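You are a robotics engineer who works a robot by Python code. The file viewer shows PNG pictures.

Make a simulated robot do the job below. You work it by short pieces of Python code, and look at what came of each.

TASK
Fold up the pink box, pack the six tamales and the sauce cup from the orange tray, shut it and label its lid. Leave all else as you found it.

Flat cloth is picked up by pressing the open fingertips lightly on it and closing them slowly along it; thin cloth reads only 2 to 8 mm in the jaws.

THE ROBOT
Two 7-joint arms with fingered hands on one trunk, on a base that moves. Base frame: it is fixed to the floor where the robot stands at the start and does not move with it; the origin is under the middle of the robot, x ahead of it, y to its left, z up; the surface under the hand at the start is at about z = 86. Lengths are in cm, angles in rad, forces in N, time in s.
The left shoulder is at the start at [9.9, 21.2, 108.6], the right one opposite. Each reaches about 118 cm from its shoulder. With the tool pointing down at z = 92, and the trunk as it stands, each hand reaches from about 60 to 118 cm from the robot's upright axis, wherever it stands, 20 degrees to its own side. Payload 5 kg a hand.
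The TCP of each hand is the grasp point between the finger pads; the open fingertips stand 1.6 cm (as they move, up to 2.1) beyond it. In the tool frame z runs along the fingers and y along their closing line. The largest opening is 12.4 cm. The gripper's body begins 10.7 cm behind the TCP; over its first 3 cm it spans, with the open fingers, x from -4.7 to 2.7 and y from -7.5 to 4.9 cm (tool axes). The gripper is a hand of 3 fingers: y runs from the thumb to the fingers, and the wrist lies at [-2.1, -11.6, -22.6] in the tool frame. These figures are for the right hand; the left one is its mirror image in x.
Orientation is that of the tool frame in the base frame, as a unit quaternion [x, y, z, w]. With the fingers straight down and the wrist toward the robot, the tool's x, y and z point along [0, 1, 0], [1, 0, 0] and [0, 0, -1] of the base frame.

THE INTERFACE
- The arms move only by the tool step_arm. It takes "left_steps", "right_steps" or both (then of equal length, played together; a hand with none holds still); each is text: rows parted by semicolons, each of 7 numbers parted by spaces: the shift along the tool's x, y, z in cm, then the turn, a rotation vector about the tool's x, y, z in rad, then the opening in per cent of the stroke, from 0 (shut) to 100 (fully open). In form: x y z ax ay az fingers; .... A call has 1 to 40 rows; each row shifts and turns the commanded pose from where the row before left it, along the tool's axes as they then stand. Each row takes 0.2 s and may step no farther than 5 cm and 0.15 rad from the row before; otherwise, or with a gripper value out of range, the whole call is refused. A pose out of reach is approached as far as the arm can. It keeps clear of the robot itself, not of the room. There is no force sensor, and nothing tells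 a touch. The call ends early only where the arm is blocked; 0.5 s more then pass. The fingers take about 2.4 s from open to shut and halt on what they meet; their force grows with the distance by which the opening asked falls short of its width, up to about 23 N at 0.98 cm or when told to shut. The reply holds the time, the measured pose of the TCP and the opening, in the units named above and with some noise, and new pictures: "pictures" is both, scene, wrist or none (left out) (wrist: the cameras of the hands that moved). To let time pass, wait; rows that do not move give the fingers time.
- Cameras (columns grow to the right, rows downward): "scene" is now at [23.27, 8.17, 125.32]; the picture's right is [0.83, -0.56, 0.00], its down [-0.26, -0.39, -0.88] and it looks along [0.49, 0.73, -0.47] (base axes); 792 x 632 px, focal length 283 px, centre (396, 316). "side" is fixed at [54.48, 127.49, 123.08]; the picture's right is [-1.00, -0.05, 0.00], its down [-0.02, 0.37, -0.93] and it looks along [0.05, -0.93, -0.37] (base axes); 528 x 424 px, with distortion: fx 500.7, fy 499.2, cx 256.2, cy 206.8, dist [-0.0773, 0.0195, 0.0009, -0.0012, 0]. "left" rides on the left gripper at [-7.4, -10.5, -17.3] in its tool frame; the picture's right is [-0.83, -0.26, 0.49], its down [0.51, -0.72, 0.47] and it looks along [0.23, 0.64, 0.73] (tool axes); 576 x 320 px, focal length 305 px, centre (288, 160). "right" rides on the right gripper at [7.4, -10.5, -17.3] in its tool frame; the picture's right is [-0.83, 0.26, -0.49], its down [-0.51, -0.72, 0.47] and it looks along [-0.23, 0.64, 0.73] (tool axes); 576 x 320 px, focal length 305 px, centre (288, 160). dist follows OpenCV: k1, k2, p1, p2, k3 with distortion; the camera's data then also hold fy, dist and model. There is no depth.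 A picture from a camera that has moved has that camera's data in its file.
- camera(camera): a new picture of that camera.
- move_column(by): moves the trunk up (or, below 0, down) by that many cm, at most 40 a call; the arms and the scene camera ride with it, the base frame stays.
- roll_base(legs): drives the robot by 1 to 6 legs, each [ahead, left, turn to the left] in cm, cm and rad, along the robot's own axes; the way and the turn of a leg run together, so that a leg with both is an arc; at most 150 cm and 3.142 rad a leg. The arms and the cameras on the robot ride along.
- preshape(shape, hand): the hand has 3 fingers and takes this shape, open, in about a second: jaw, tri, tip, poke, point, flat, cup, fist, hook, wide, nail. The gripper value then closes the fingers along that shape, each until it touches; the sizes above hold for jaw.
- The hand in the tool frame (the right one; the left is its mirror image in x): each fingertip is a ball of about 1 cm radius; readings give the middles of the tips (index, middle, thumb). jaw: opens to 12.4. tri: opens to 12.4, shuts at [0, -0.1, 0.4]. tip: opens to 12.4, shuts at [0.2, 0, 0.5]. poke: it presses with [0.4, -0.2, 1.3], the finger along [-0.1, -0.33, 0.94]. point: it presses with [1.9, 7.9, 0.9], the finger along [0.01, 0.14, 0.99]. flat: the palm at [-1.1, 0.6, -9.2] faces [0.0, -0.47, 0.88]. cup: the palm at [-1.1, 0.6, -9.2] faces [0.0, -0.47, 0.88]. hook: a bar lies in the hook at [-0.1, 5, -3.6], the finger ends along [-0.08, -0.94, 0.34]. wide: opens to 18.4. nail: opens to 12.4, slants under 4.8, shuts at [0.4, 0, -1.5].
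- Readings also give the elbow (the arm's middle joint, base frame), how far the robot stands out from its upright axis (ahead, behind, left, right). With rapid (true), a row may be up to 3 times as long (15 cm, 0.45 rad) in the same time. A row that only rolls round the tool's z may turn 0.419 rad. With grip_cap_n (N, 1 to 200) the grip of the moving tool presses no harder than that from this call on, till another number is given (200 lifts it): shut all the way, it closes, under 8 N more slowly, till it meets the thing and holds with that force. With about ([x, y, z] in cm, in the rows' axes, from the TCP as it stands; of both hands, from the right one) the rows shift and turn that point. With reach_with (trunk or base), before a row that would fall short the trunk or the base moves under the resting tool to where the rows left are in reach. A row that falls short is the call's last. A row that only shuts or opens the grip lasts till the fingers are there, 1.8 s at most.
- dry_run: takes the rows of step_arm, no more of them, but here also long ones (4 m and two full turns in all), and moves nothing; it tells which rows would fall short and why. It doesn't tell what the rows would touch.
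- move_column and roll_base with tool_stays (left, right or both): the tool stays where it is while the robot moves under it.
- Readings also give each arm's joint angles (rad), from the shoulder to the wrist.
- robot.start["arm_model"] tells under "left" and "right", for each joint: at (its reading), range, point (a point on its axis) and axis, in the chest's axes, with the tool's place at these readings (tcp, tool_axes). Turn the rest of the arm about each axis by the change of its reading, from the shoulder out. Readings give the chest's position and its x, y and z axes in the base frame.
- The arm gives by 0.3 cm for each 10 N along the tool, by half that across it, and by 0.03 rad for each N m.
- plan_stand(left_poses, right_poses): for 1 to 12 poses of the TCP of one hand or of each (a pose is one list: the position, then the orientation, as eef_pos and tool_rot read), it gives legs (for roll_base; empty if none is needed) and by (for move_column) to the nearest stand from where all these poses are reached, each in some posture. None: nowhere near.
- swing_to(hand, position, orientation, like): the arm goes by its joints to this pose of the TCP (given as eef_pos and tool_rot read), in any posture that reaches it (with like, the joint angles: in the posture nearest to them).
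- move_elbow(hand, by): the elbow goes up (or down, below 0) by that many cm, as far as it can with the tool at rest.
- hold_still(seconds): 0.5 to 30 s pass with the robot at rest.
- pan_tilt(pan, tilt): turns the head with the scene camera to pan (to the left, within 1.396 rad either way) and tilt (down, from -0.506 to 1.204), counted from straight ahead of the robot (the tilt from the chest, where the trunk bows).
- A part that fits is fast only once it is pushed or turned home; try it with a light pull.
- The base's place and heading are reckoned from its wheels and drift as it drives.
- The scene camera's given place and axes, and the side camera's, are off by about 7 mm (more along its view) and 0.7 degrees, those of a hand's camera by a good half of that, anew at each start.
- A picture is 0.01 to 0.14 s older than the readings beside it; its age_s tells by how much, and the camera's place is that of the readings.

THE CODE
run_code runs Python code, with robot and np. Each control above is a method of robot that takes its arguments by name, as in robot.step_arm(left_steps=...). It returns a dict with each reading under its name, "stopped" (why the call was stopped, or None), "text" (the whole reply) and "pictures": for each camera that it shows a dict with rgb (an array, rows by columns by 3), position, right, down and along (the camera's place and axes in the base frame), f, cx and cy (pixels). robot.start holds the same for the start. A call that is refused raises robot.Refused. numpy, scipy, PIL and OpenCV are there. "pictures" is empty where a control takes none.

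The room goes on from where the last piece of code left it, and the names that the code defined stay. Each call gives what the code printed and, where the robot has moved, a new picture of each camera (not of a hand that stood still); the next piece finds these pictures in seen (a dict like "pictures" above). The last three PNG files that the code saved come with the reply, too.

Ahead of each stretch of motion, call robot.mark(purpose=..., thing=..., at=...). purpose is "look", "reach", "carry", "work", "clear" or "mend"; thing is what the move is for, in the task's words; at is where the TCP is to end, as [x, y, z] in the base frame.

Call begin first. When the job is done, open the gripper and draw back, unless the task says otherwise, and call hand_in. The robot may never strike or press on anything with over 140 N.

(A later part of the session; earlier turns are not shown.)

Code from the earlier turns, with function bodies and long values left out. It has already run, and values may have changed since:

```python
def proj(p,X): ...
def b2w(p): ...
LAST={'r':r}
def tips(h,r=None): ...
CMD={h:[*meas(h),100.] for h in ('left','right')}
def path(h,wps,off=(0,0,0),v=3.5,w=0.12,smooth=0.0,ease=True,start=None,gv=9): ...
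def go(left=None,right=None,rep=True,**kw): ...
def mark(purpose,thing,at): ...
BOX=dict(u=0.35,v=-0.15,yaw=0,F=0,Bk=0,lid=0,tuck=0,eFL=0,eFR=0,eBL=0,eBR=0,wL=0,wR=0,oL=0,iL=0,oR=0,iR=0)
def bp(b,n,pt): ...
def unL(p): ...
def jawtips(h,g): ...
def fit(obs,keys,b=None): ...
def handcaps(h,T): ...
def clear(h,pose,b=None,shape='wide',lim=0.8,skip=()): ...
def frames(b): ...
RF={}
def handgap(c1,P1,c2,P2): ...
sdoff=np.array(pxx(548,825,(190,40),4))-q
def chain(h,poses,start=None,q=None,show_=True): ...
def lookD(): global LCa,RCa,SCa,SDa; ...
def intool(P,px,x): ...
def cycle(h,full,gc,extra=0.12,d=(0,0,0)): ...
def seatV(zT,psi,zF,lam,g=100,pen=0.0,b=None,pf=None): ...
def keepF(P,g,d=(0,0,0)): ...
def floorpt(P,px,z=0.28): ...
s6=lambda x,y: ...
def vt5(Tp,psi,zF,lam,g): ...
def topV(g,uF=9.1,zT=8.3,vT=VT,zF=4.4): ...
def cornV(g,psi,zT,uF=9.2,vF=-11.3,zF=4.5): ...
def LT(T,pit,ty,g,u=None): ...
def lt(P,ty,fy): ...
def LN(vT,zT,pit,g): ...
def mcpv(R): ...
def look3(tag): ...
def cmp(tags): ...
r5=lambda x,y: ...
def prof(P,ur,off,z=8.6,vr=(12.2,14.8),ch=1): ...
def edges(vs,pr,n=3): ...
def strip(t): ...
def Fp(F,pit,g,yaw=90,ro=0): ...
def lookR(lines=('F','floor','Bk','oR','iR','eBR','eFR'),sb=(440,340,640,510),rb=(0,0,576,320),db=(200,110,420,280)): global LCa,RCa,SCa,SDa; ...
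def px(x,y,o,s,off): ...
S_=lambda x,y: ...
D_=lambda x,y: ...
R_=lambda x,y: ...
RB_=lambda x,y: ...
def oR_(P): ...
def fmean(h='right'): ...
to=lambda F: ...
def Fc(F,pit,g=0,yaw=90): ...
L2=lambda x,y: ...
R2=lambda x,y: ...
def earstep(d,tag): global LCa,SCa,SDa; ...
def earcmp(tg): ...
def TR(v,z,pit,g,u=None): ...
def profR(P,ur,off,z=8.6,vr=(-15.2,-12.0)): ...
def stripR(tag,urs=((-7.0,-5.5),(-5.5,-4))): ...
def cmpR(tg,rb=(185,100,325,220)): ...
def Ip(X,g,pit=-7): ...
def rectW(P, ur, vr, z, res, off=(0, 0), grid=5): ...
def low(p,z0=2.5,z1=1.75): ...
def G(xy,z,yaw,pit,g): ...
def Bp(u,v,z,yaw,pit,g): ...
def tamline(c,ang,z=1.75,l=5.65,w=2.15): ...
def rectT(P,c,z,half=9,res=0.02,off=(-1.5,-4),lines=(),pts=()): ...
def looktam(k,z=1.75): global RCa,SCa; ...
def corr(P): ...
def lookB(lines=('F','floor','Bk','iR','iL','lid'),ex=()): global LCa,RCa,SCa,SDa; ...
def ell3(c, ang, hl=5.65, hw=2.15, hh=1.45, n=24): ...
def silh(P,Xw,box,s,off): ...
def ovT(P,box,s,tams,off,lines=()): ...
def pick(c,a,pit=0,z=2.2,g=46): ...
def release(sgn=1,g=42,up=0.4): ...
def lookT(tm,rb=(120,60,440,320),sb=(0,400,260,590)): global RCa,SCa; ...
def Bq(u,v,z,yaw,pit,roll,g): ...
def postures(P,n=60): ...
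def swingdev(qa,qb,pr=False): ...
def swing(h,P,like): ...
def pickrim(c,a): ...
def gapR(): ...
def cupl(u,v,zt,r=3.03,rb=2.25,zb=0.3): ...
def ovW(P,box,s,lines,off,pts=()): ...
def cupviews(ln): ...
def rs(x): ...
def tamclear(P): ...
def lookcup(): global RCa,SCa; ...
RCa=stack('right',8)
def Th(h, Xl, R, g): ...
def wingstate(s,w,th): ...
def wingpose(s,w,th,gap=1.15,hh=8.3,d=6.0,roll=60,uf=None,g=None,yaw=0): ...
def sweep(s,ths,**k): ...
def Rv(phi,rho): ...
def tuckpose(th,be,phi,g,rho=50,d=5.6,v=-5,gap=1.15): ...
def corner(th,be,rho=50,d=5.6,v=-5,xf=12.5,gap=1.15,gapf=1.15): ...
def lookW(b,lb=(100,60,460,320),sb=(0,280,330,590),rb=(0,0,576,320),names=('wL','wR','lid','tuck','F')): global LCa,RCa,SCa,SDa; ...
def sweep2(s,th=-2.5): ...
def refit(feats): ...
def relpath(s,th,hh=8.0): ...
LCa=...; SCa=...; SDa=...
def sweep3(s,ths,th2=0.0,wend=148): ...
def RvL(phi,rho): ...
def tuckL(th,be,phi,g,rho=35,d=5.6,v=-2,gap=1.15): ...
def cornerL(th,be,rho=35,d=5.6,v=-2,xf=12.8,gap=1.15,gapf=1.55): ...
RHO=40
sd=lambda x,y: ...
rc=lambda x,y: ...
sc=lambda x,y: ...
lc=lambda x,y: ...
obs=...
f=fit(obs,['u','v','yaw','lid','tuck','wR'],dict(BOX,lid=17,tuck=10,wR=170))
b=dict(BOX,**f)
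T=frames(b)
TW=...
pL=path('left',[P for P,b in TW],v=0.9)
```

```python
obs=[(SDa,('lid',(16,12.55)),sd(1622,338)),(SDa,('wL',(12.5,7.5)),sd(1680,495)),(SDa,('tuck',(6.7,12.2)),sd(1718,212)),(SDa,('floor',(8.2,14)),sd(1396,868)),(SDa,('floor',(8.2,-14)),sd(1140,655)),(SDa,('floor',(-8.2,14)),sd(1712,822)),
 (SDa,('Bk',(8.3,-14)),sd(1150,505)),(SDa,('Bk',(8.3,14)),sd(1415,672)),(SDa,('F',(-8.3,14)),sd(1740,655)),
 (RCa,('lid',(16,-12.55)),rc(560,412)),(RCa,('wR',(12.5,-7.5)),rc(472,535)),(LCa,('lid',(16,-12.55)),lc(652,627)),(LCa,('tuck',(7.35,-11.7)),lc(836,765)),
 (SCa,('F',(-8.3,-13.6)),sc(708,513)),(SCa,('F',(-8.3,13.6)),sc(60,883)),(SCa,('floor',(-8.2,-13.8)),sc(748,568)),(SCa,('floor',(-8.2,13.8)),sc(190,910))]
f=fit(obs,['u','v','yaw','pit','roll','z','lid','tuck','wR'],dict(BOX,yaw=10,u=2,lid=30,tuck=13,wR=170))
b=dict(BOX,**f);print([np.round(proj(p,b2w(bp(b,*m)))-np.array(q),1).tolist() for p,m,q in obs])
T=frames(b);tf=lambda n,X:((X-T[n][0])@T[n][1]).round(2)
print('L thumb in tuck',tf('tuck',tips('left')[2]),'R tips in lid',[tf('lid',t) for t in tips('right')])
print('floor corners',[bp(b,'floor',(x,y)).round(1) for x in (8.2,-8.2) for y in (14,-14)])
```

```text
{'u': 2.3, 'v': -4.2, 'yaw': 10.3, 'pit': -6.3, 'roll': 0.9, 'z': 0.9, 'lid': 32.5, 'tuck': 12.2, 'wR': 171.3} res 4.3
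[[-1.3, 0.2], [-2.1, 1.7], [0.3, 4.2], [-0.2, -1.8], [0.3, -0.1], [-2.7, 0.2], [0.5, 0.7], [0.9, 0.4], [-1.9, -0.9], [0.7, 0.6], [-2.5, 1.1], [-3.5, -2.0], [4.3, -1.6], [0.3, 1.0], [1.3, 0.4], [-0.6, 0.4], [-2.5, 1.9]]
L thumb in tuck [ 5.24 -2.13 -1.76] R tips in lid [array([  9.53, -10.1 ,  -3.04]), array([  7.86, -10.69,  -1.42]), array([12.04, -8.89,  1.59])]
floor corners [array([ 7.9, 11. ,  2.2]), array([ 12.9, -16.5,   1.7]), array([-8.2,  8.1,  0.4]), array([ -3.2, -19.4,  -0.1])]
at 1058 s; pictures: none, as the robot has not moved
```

```python
BT=dict(b)
BOX.update(u=2.37,v=-4.18,yaw=10.3,lid=30,tuck=2,wR=172)
def Rclamp(th,xt=13.2,vt=-9.2,g=40,rho=76,nt=1.55,nf=-1.15):
    b=dict(BOX,lid=th);T=frames(b);X=unL(bp(b,'lid',(xt,vt,nt)))
    def mk(phi): return Th('right',X,Rv(phi,rho),g)
    def fn(phi):
        P=mk(phi);return (((P[0]+jawtips('right',g)[:2]@P[1].T)-T['lid'][0])@T['lid'][1])[:,2].max()-nf
    from scipy.optimize import brentq
    phi=brentq(fn,-(90-th)+3,10);P=mk(phi);return P,phi,(((P[0]+jawtips('right',g)@P[1].T)-T['lid'][0])@T['lid'][1]).round(2)
PRc,phi,tl=Rclamp(30);print(phi,tl,chain('right',[PRc]))
for be in (2,45,70,80): print(be,clear('right',PRc,dict(BOX,tuck=be),shape='jaw',lim=0.8))
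VC=-7.8
PLe=tuckL(30,2,-14,58,RHO,d=5.9,v=VC,gap=2.0)[0]
TW=[tuckL(31,be,ph,58,RHO,d=d,v=VC) for be,ph,d in ((4,-14,6.0),(20,-12,6.1),(45,-6,5.9),(70,0,5.6))]
RCp=handcaps('right',jawtips('right',40))
for P,x in zip([PLe]+[t[0] for t in TW],chain('left',[PLe]+[t[0] for t in TW])): print(P[0].round(1),x,handgap(handcaps('left',jawtips('left',58)),P,RCp,PRc))
print(PRc[0]-CMD['right'][0],PLe[0]-CMD['left'][0])
```

```text
-25.644505464425393 [[ 7.84 -8.9  -3.05]
 [ 6.54 -9.48 -1.15]
 [13.2  -9.2   1.55]] [(np.float64(0.49), np.float64(0.0), [1.24, 0.54, -0.97, 1.8, 1.31, -0.75, 1.47], [[-5.0, -48.0, 22.0], [-24.0, -71.0, 16.0], [3.0, -37.0, 26.0]])]
2 {'f1-lid': 0.01, 'f1-wR': 0.43, 'th0-lid': 0.53, 'th0-wR': 0.51, 'th1-lid': 0.13, 'th1-tuck': 0.78, 'th1-wR': 0.01, 'th2-lid': 0.41, 'th2-wR': -0.07}
45 {'f1-lid': 0.01, 'f1-wR': 0.43, 'th0-lid': 0.53, 'th0-wR': 0.51, 'th1-lid': 0.13, 'th1-tuck': 0.74, 'th1-wR': 0.01, 'th2-lid': 0.41, 'th2-wR': -0.07}
70 {'f1-lid': 0.01, 'f1-wR': 0.43, 'th0-lid': 0.53, 'th0-tuck': 0.75, 'th0-wR': 0.51, 'th1-lid': 0.13, 'th1-tuck': 0.54, 'th1-wR': 0.01, 'th2-lid': 0.41, 'th2-wR': -0.07}
80 {'f1-lid': 0.01, 'f1-wR': 0.43, 'th0-lid': 0.53, 'th0-tuck': 0.67, 'th0-wR': 0.51, 'th1-lid': 0.13, 'th1-tuck': 0.36, 'th1-wR': 0.01, 'th2-lid': 0.41, 'th2-wR': -0.07}
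[  7.  -11.   27.5] (np.float64(0.47), np.float64(0.0), [1.16, 0.8, -0.41, 2.04, 1.16, -1.49, 1.28], [[-11.0, 12.0, 37.0], [-30.0, 27.0, 20.0], [-3.0, 4.0, 46.0]]) (6.64, 'f1/f0')
[  5.7 -11.2  26.9] (np.float64(0.44), np.float64(0.0), [1.13, 0.81, -0.41, 2.07, 1.15, -1.48, 1.3], [[-12.0, 12.0, 37.0], [-31.0, 28.0, 20.0], [-4.0, 3.0, 45.0]]) (6.05, 'f1/f0')
[  4.3 -11.5  26.2] (np.float64(0.38), np.float64(0.0), [1.09, 0.83, -0.39, 2.13, 1.12, -1.45, 1.31], [[-14.0, 12.0, 36.0], [-33.0, 28.0, 19.0], [-6.0, 3.0, 44.0]]) (5.06, 'f1/th2')
[  2.9 -11.7  24.5] (np.float64(0.3), np.float64(0.0), [0.99, 0.86, -0.37, 2.21, 1.02, -1.36, 1.3], [[-17.0, 11.0, 34.0], [-36.0, 29.0, 18.0], [-10.0, 2.0, 42.0]]) (3.49, 'f1/th2')
[  2.6 -11.8  22.5] (np.float64(0.25), np.float64(0.0), [0.9, 0.88, -0.36, 2.26, 0.91, -1.26, 1.28], [[-19.0, 11.0, 31.0], [-38.0, 30.0, 16.0], [-12.0, 2.0, 38.0]]) (2.57, 'f1/th2')
[ 2.58  1.1  -1.01] [ 5.11 -3.1   0.94]
at 1058 s; pictures: none, as the robot has not moved
```

```python
pL=path('left',[PLe],v=1.2);pR=path('right',[PRc],v=0.5,w=0.065,gv=3)
print(len(pL),len(pR))
pR=[[p,R,(CMD['right'][2] if i<2 else 34 if i<5 else 40)] for i,(p,R,g) in enumerate(pR)]
mark('mend','pink box',PRc[0]);go(left=pL,right=pR);lookW(BOX,lb=(150,0,576,320))
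```

```text
8 11
left tcp [  7.09 -11.16  27.64] err [ 0.05 -0.16  0.1 ] rot err [-0.07 -0.14  0.03] w 7.07 elbow [-31.  27.  20.] q [ 1.17  0.8  -0.42  2.04  1.16 -1.48  1.28]
   tips [[11.65, -11.39, 26.76], [10.96, -9.51, 25.14], [2.57, -12.25, 28.59]]
right tcp [  7.65 -13.05  17.71] err [ 0.12 -0.07  0.06] rot err [ 0.44 -0.45  0.  ] w 4.5 elbow [-23. -72.  18.] q [ 1.31  0.58 -1.06  1.79  1.35 -0.67  1.49]
   tips [[10.6, -11.78, 17.03], [9.84, -12.61, 14.91], [4.47, -13.24, 19.15]]
L [[7.84, -8.75, 26.76], [7.49, -6.78, 25.14], [-1.24, -7.98, 28.59]] [[-0.93, 4.53, 0.51], [1.64, 4.58, 0.51], [-0.08, -4.73, 0.32]] 
R [[6.74, -8.95, 17.03], [5.85, -9.63, 14.91], [0.44, -9.29, 19.15]] [[0.86, 3.12, 0.53], [-1.53, 3.21, 0.41], [0.05, -3.48, 0.39]]
at 1061 s; pictures: scene, right, left, side, a.png, b.png, c.png
```

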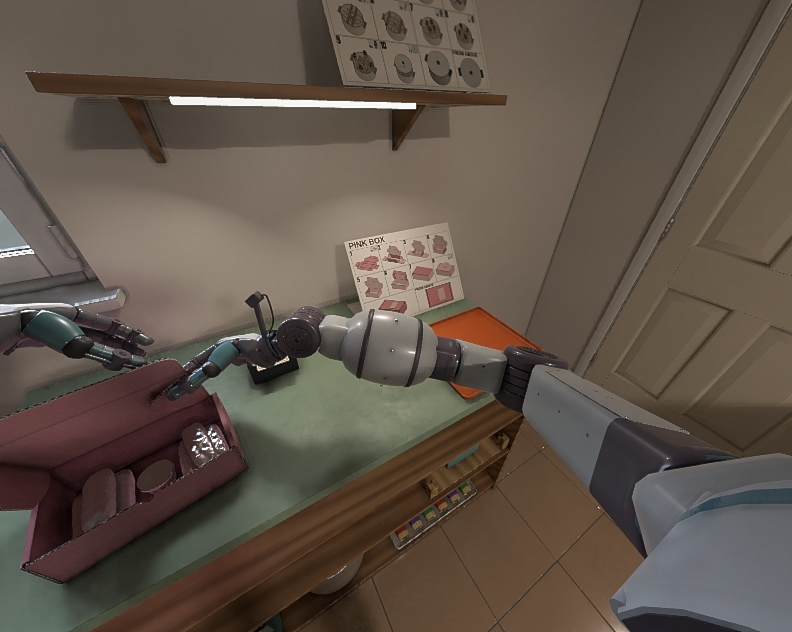

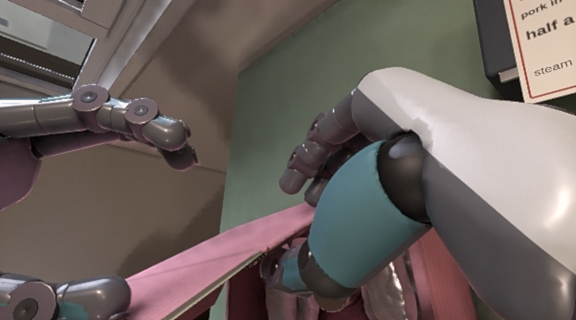

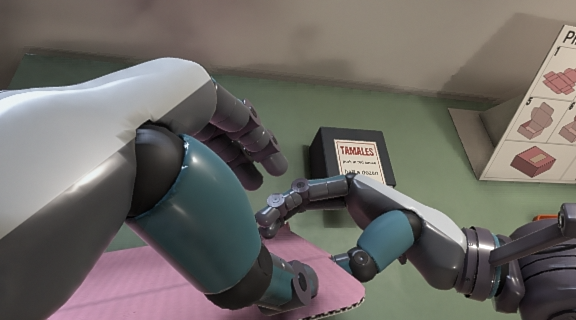

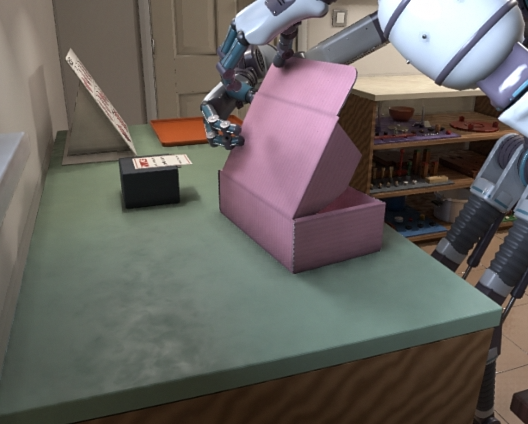

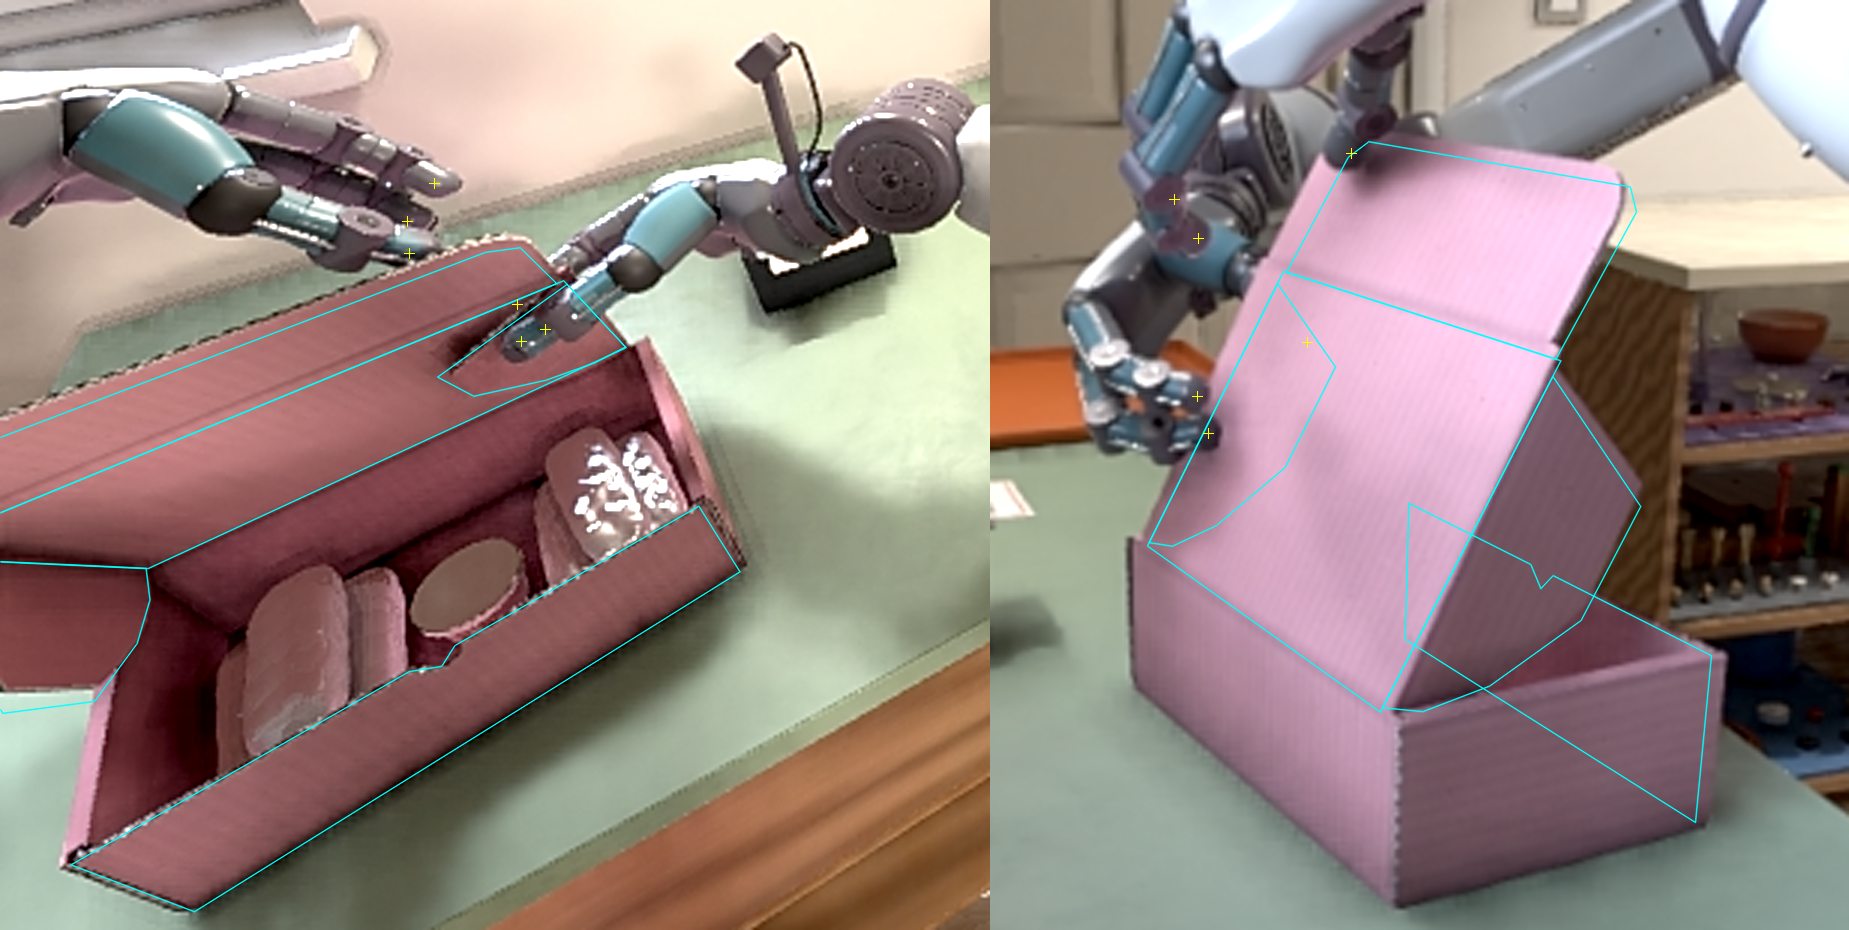

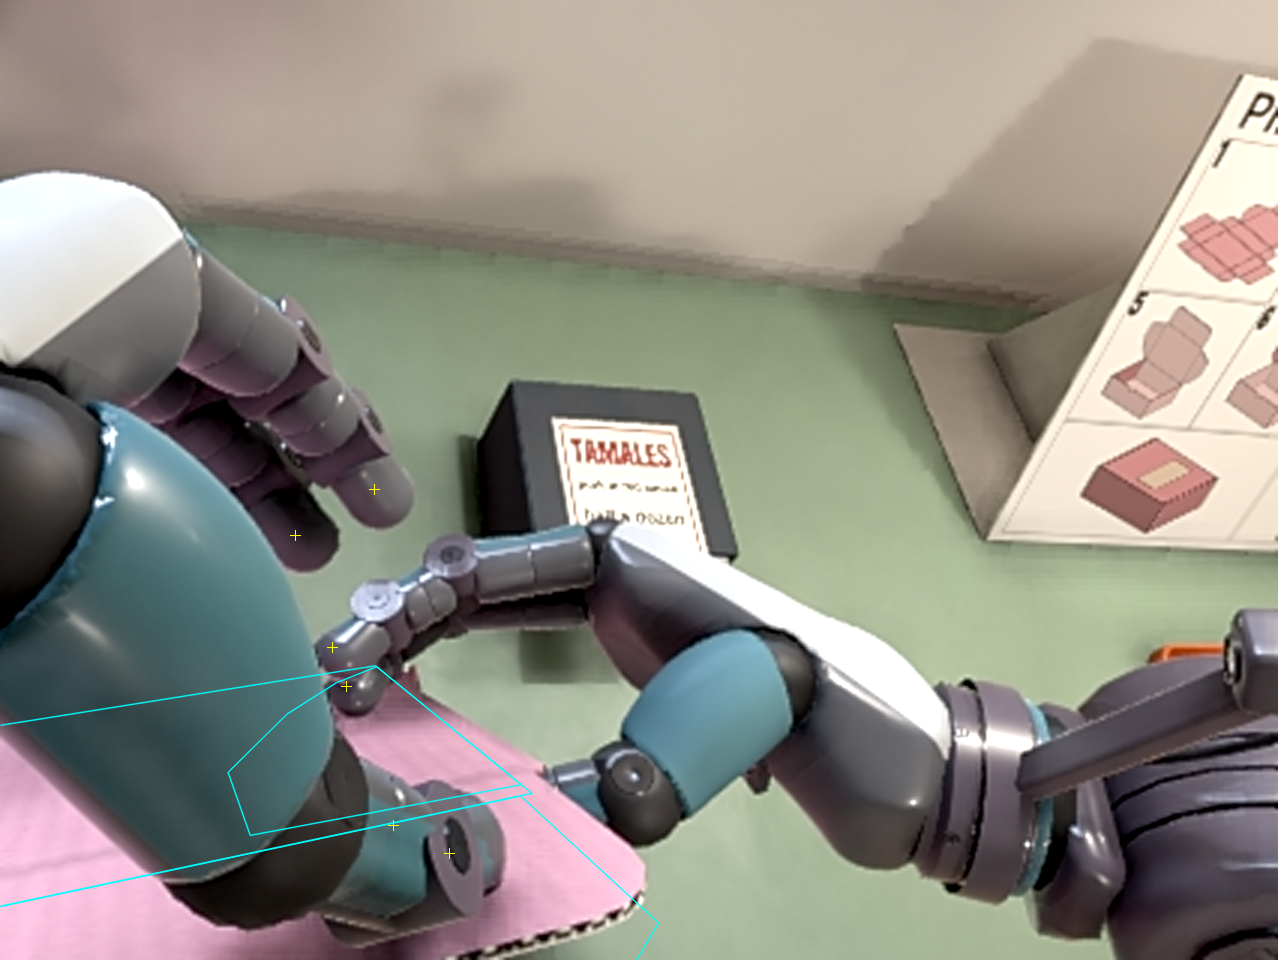

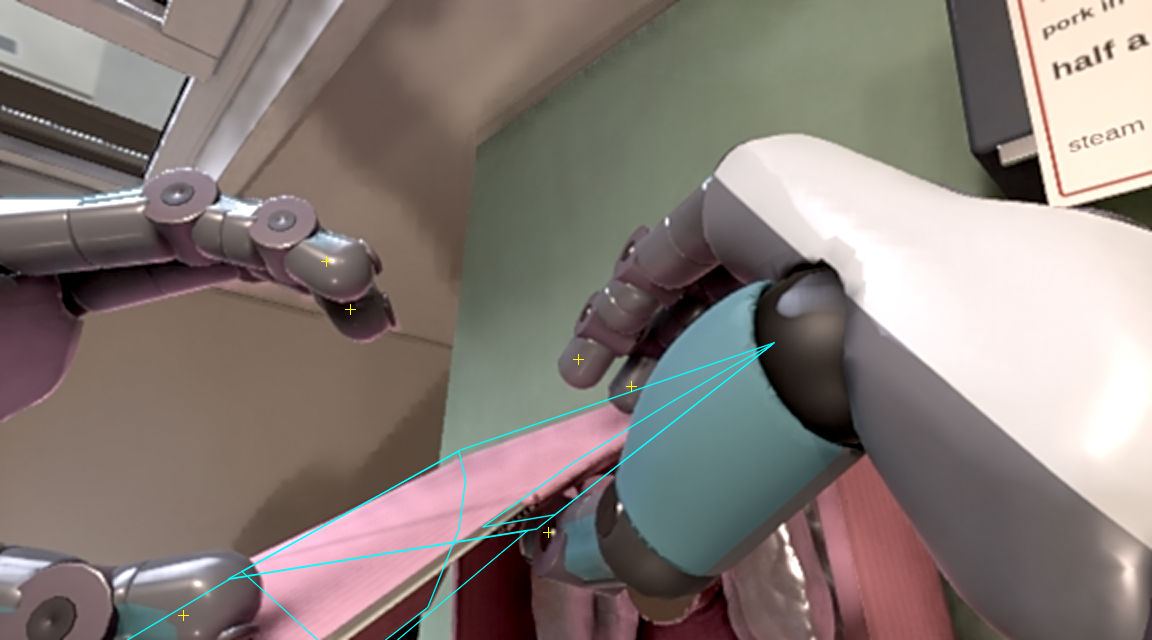

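```python
print(BOX)
lookW(BOX)
```

```text
{'u': 2.37, 'v': -4.18, 'yaw': 10.3, 'F': 90, 'Bk': 90, 'lid': 30, 'tuck': 2, 'eFL': 86, 'eFR': 90, 'eBL': 86, 'eBR': 90, 'wL': 92, 'wR': 172, 'oL': 90, 'iL': 180, 'oR': 90, 'iR': 180, 'roll': 0, 'pit': 0, 'z': 0}
L [[7.84, -8.75, 26.76], [7.49, -6.78, 25.14], [-1.24, -7.98, 28.59]] [[-0.93, 4.53, 0.51], [1.64, 4.58, 0.51], [-0.08, -4.73, 0.32]] 
R [[6.74, -8.95, 17.03], [5.85, -9.63, 14.91], [0.44, -9.29, 19.15]] [[0.86, 3.12, 0.53], [-1.53, 3.21, 0.41], [0.05, -3.48, 0.39]]
at 1061 s; pictures: a.png, b.png, c.png
```

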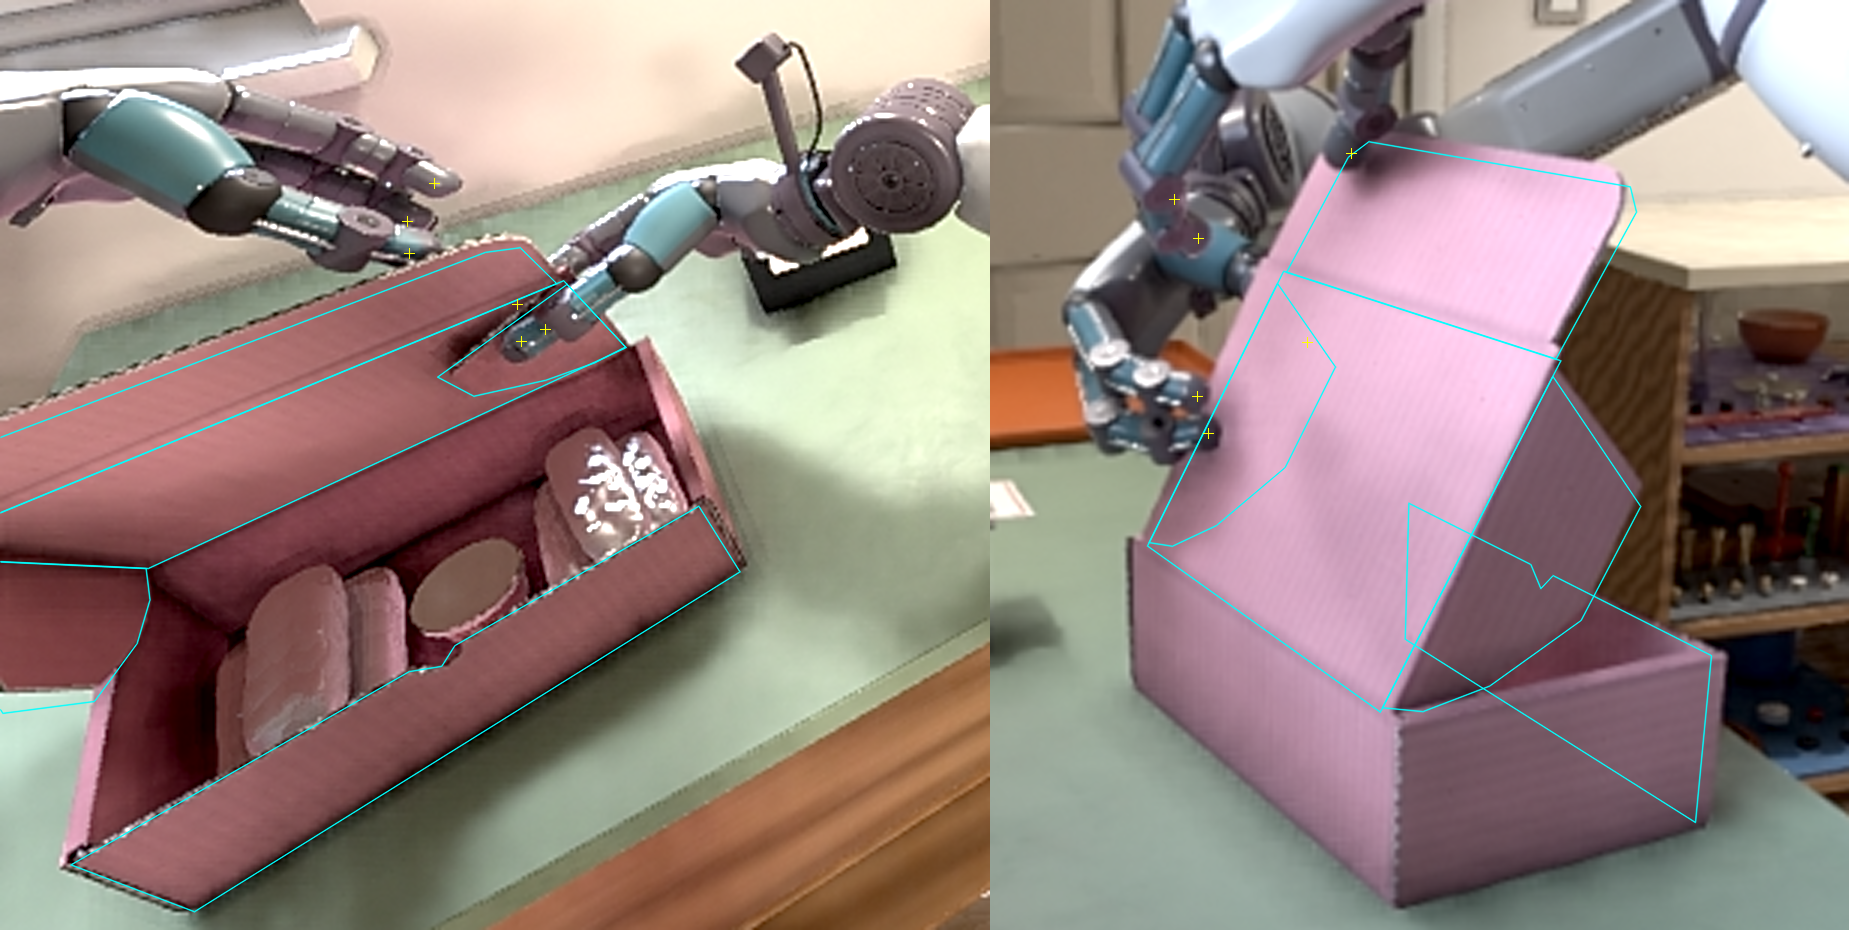

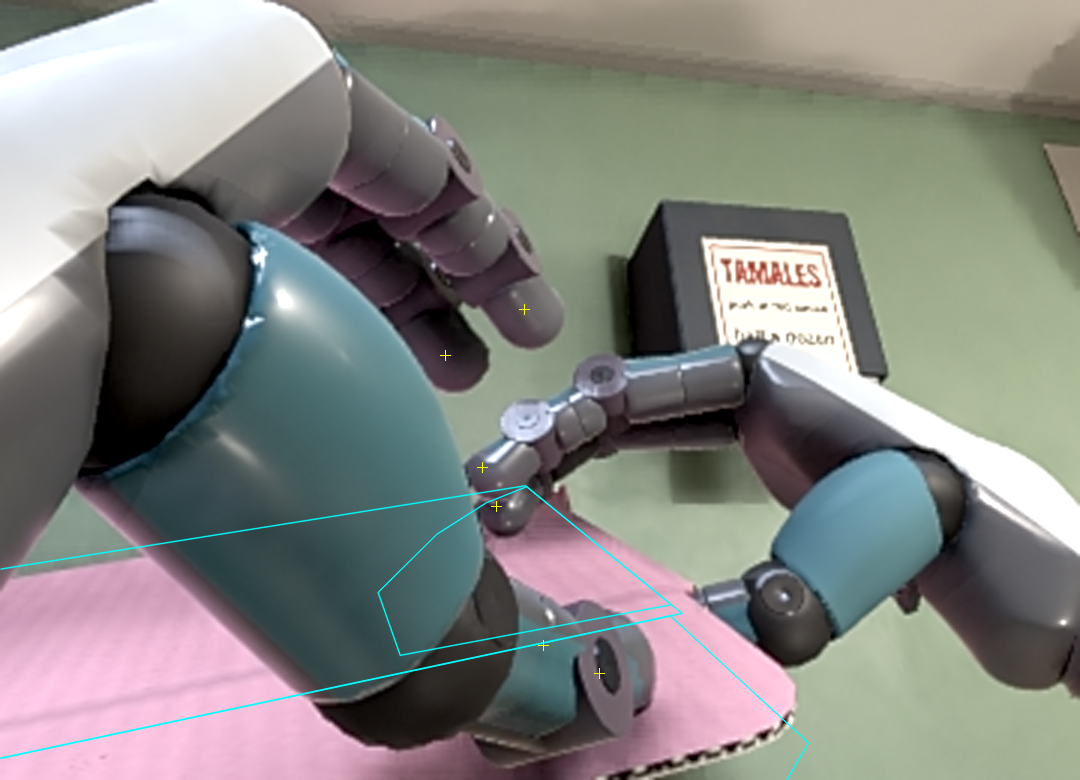

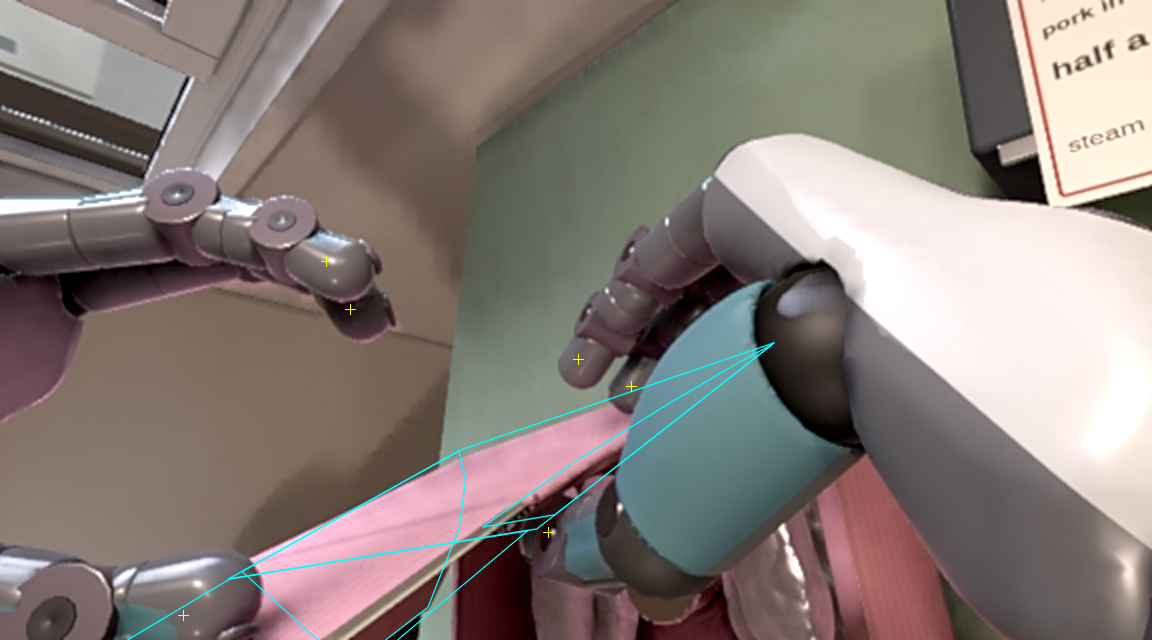

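```python
TW=[tuckL(31,be,ph,58,RHO,d=d,v=VC) for be,ph,d in ((4,-14,6.0),(20,-12,6.1),(45,-6,5.9),(70,0,5.6))]
mark('work','tuck flap of the lid',TW[2][0][0])
go(left=path('left',[P for P,b in TW[:2]],v=0.9))
lookW(TW[1][1],lb=(150,0,576,320))
```

```text
left tcp [  4.43 -11.6   26.39] err [ 0.15 -0.1   0.16] rot err [ 0.11 -0.36  0.02] w 6.95 elbow [-33.  29.  20.] q [ 1.1   0.84 -0.41  2.13  1.13 -1.44  1.32]
   tips [[9.02, -11.82, 25.68], [8.39, -9.93, 24.05], [0.2, -12.53, 27.11]]
L [[5.18, -8.71, 25.68], [4.9, -6.74, 24.05], [-3.62, -7.83, 27.11]] [[-0.93, 4.53, 0.51], [1.64, 4.58, 0.51], [-0.01, -4.38, 0.23]] 
R [[6.79, -8.75, 16.65], [5.87, -9.48, 14.46], [-0.27, -9.17, 18.76]] [[0.87, 3.39, 0.53], [-1.61, 3.49, 0.4], [-0.3, -3.89, 0.38]]
at 1063 s; pictures: scene, right, left, side, a.png, b.png, c.png
```

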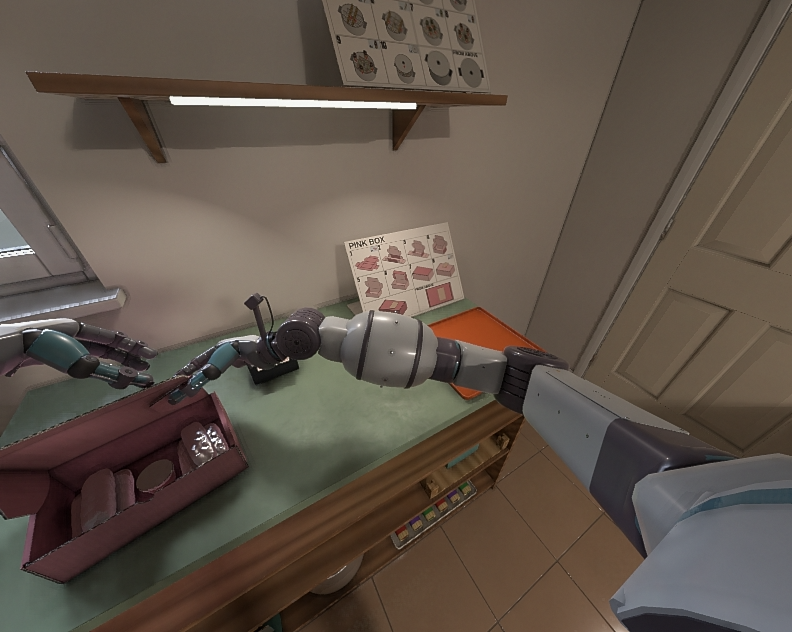

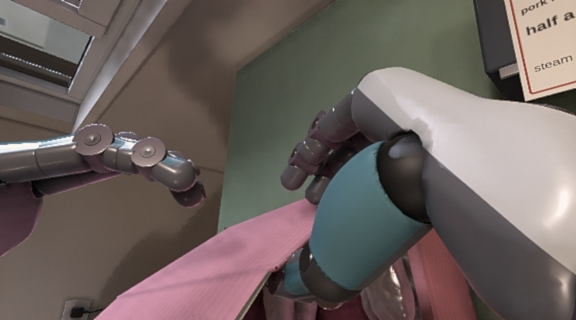

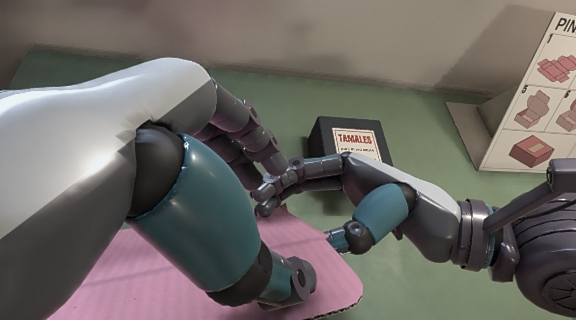

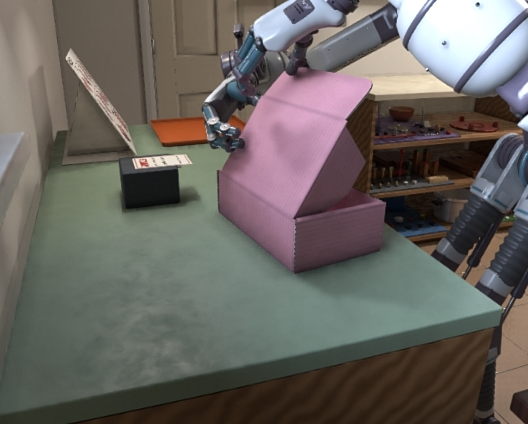

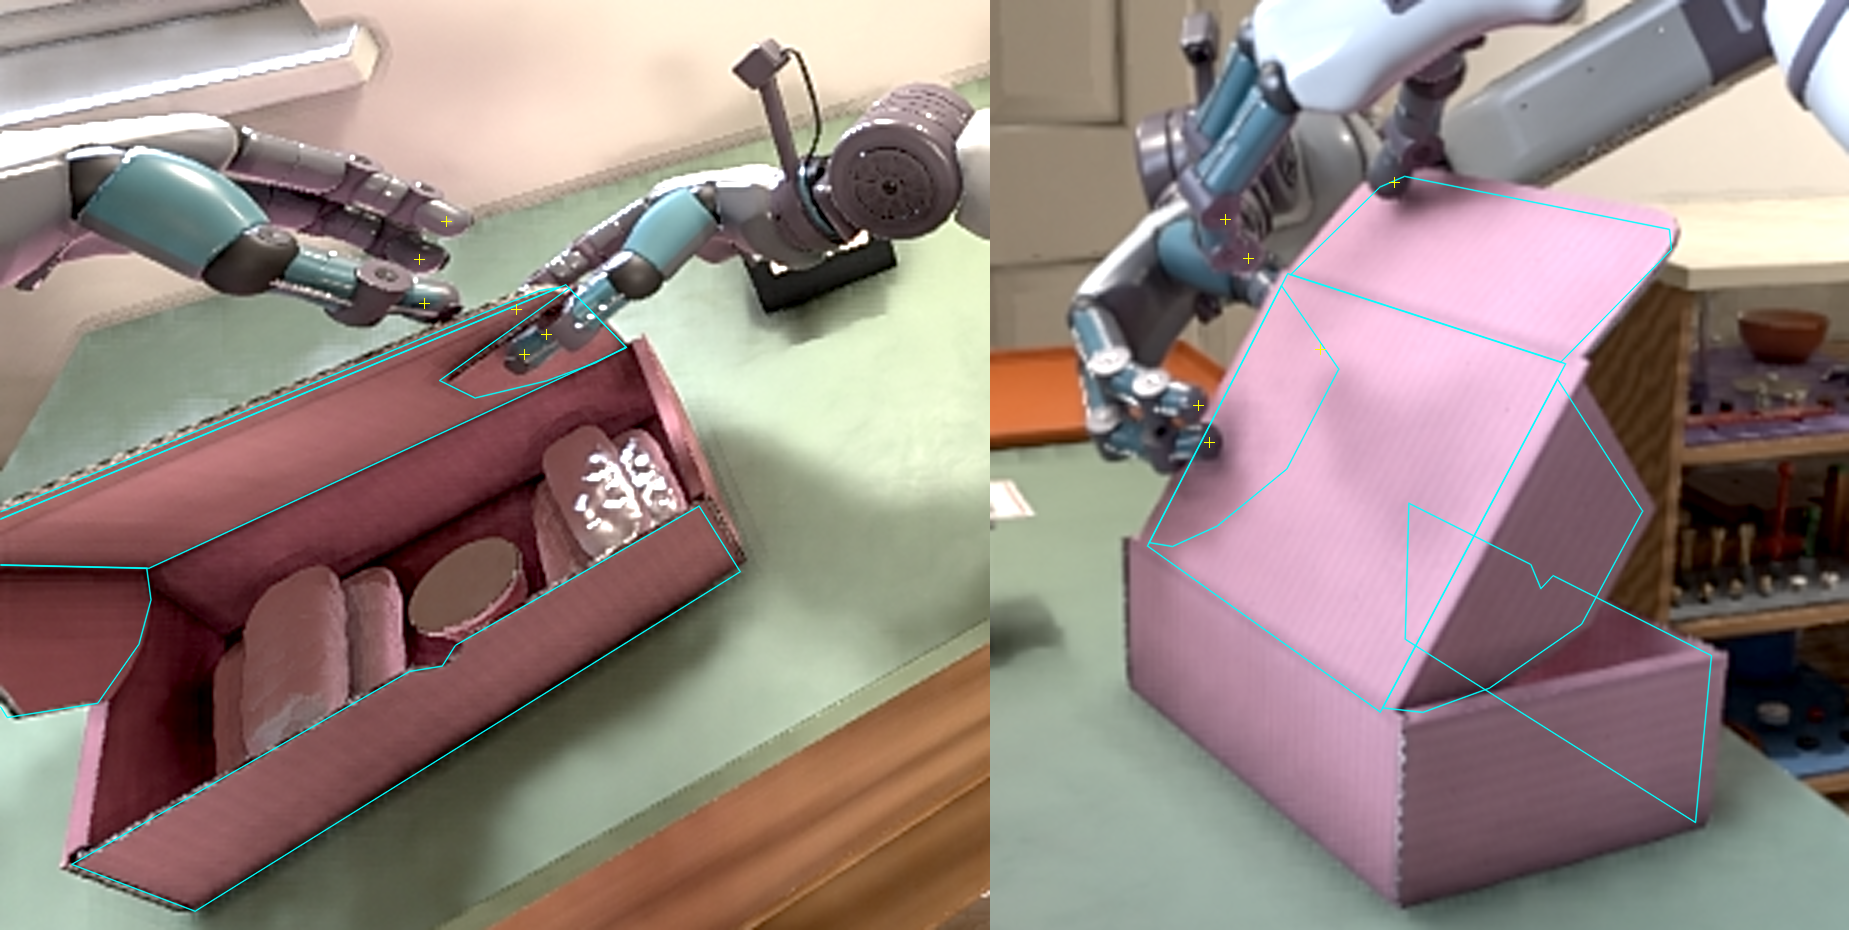

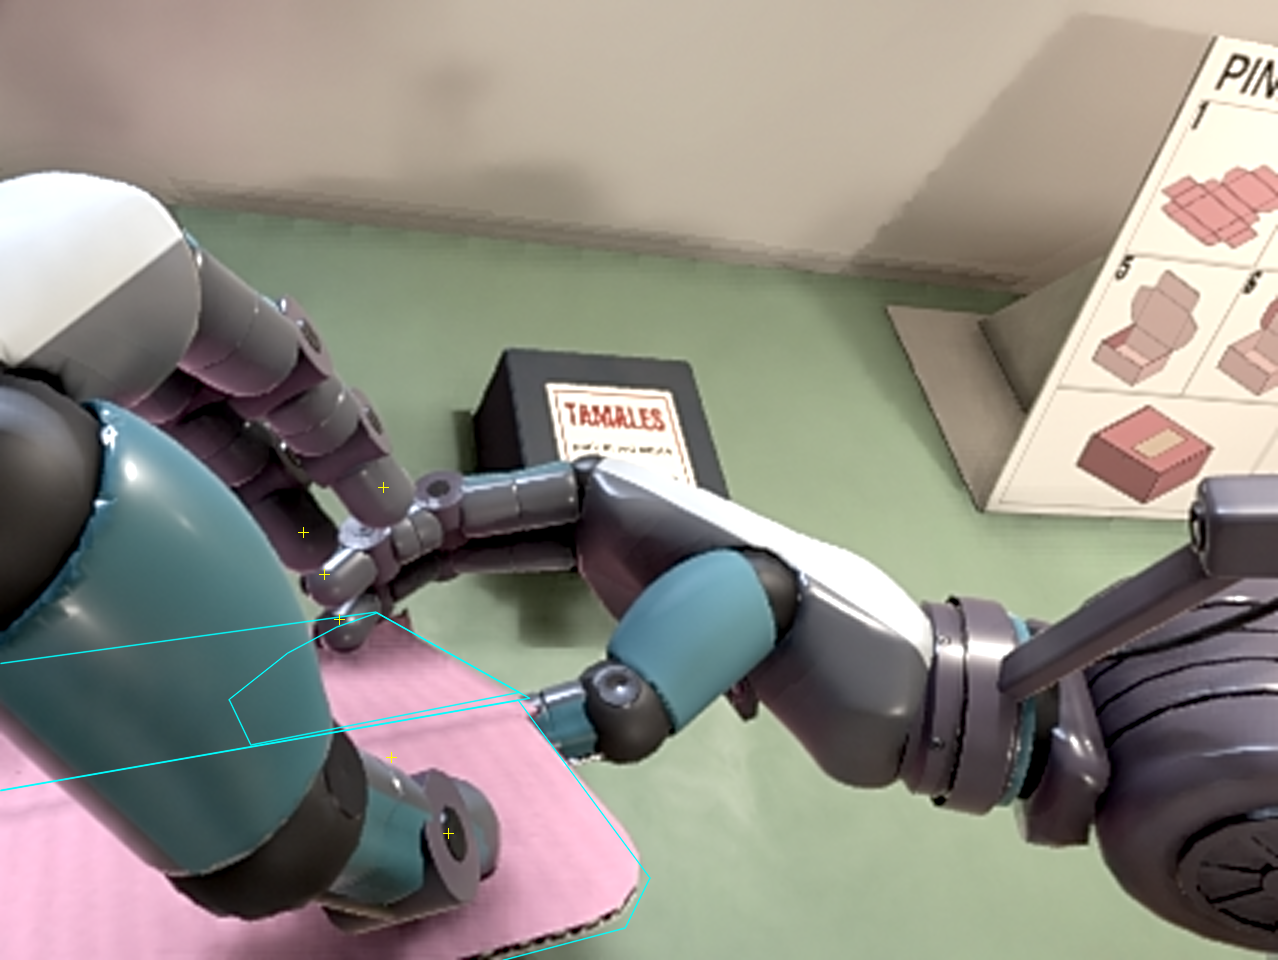

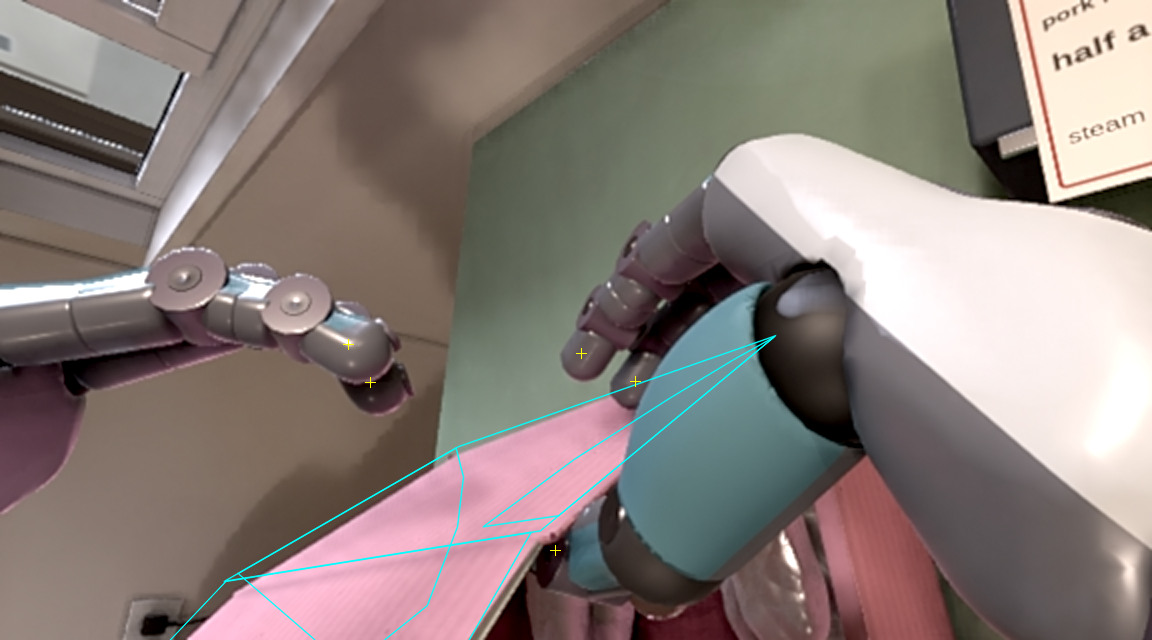

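```python
go(left=path('left',[TW[2][0]],v=0.9))
lookW(dict(TW[2][1],lid=33,tuck=38),lb=(150,0,576,320))
```

```text
left tcp [  2.88 -11.72  24.82] err [-0.04  0.02  0.3 ] rot err [-0.02  0.02  0.18] w 7.63 elbow [-36.  30.  18.] q [ 1.01  0.88 -0.39  2.21  1.03 -1.35  1.31]
   tips [[7.52, -11.92, 24.55], [7.04, -10.01, 22.9], [-2.09, -12.88, 25.06]]
L [[3.68, -8.54, 24.55], [3.55, -6.57, 22.9], [-5.94, -7.77, 25.06]] [[-0.93, 4.53, 0.51], [1.64, 4.58, 0.51], [0.01, -5.09, 0.38]] 
R [[6.82, -8.78, 16.65], [5.95, -9.38, 14.57], [0.36, -9.08, 18.86]] [[0.87, 3.39, 0.53], [-1.46, 3.48, 0.49], [0.09, -3.4, 0.41]]
at 1064 s; pictures: scene, left, side, a.png, b.png, c.png
```

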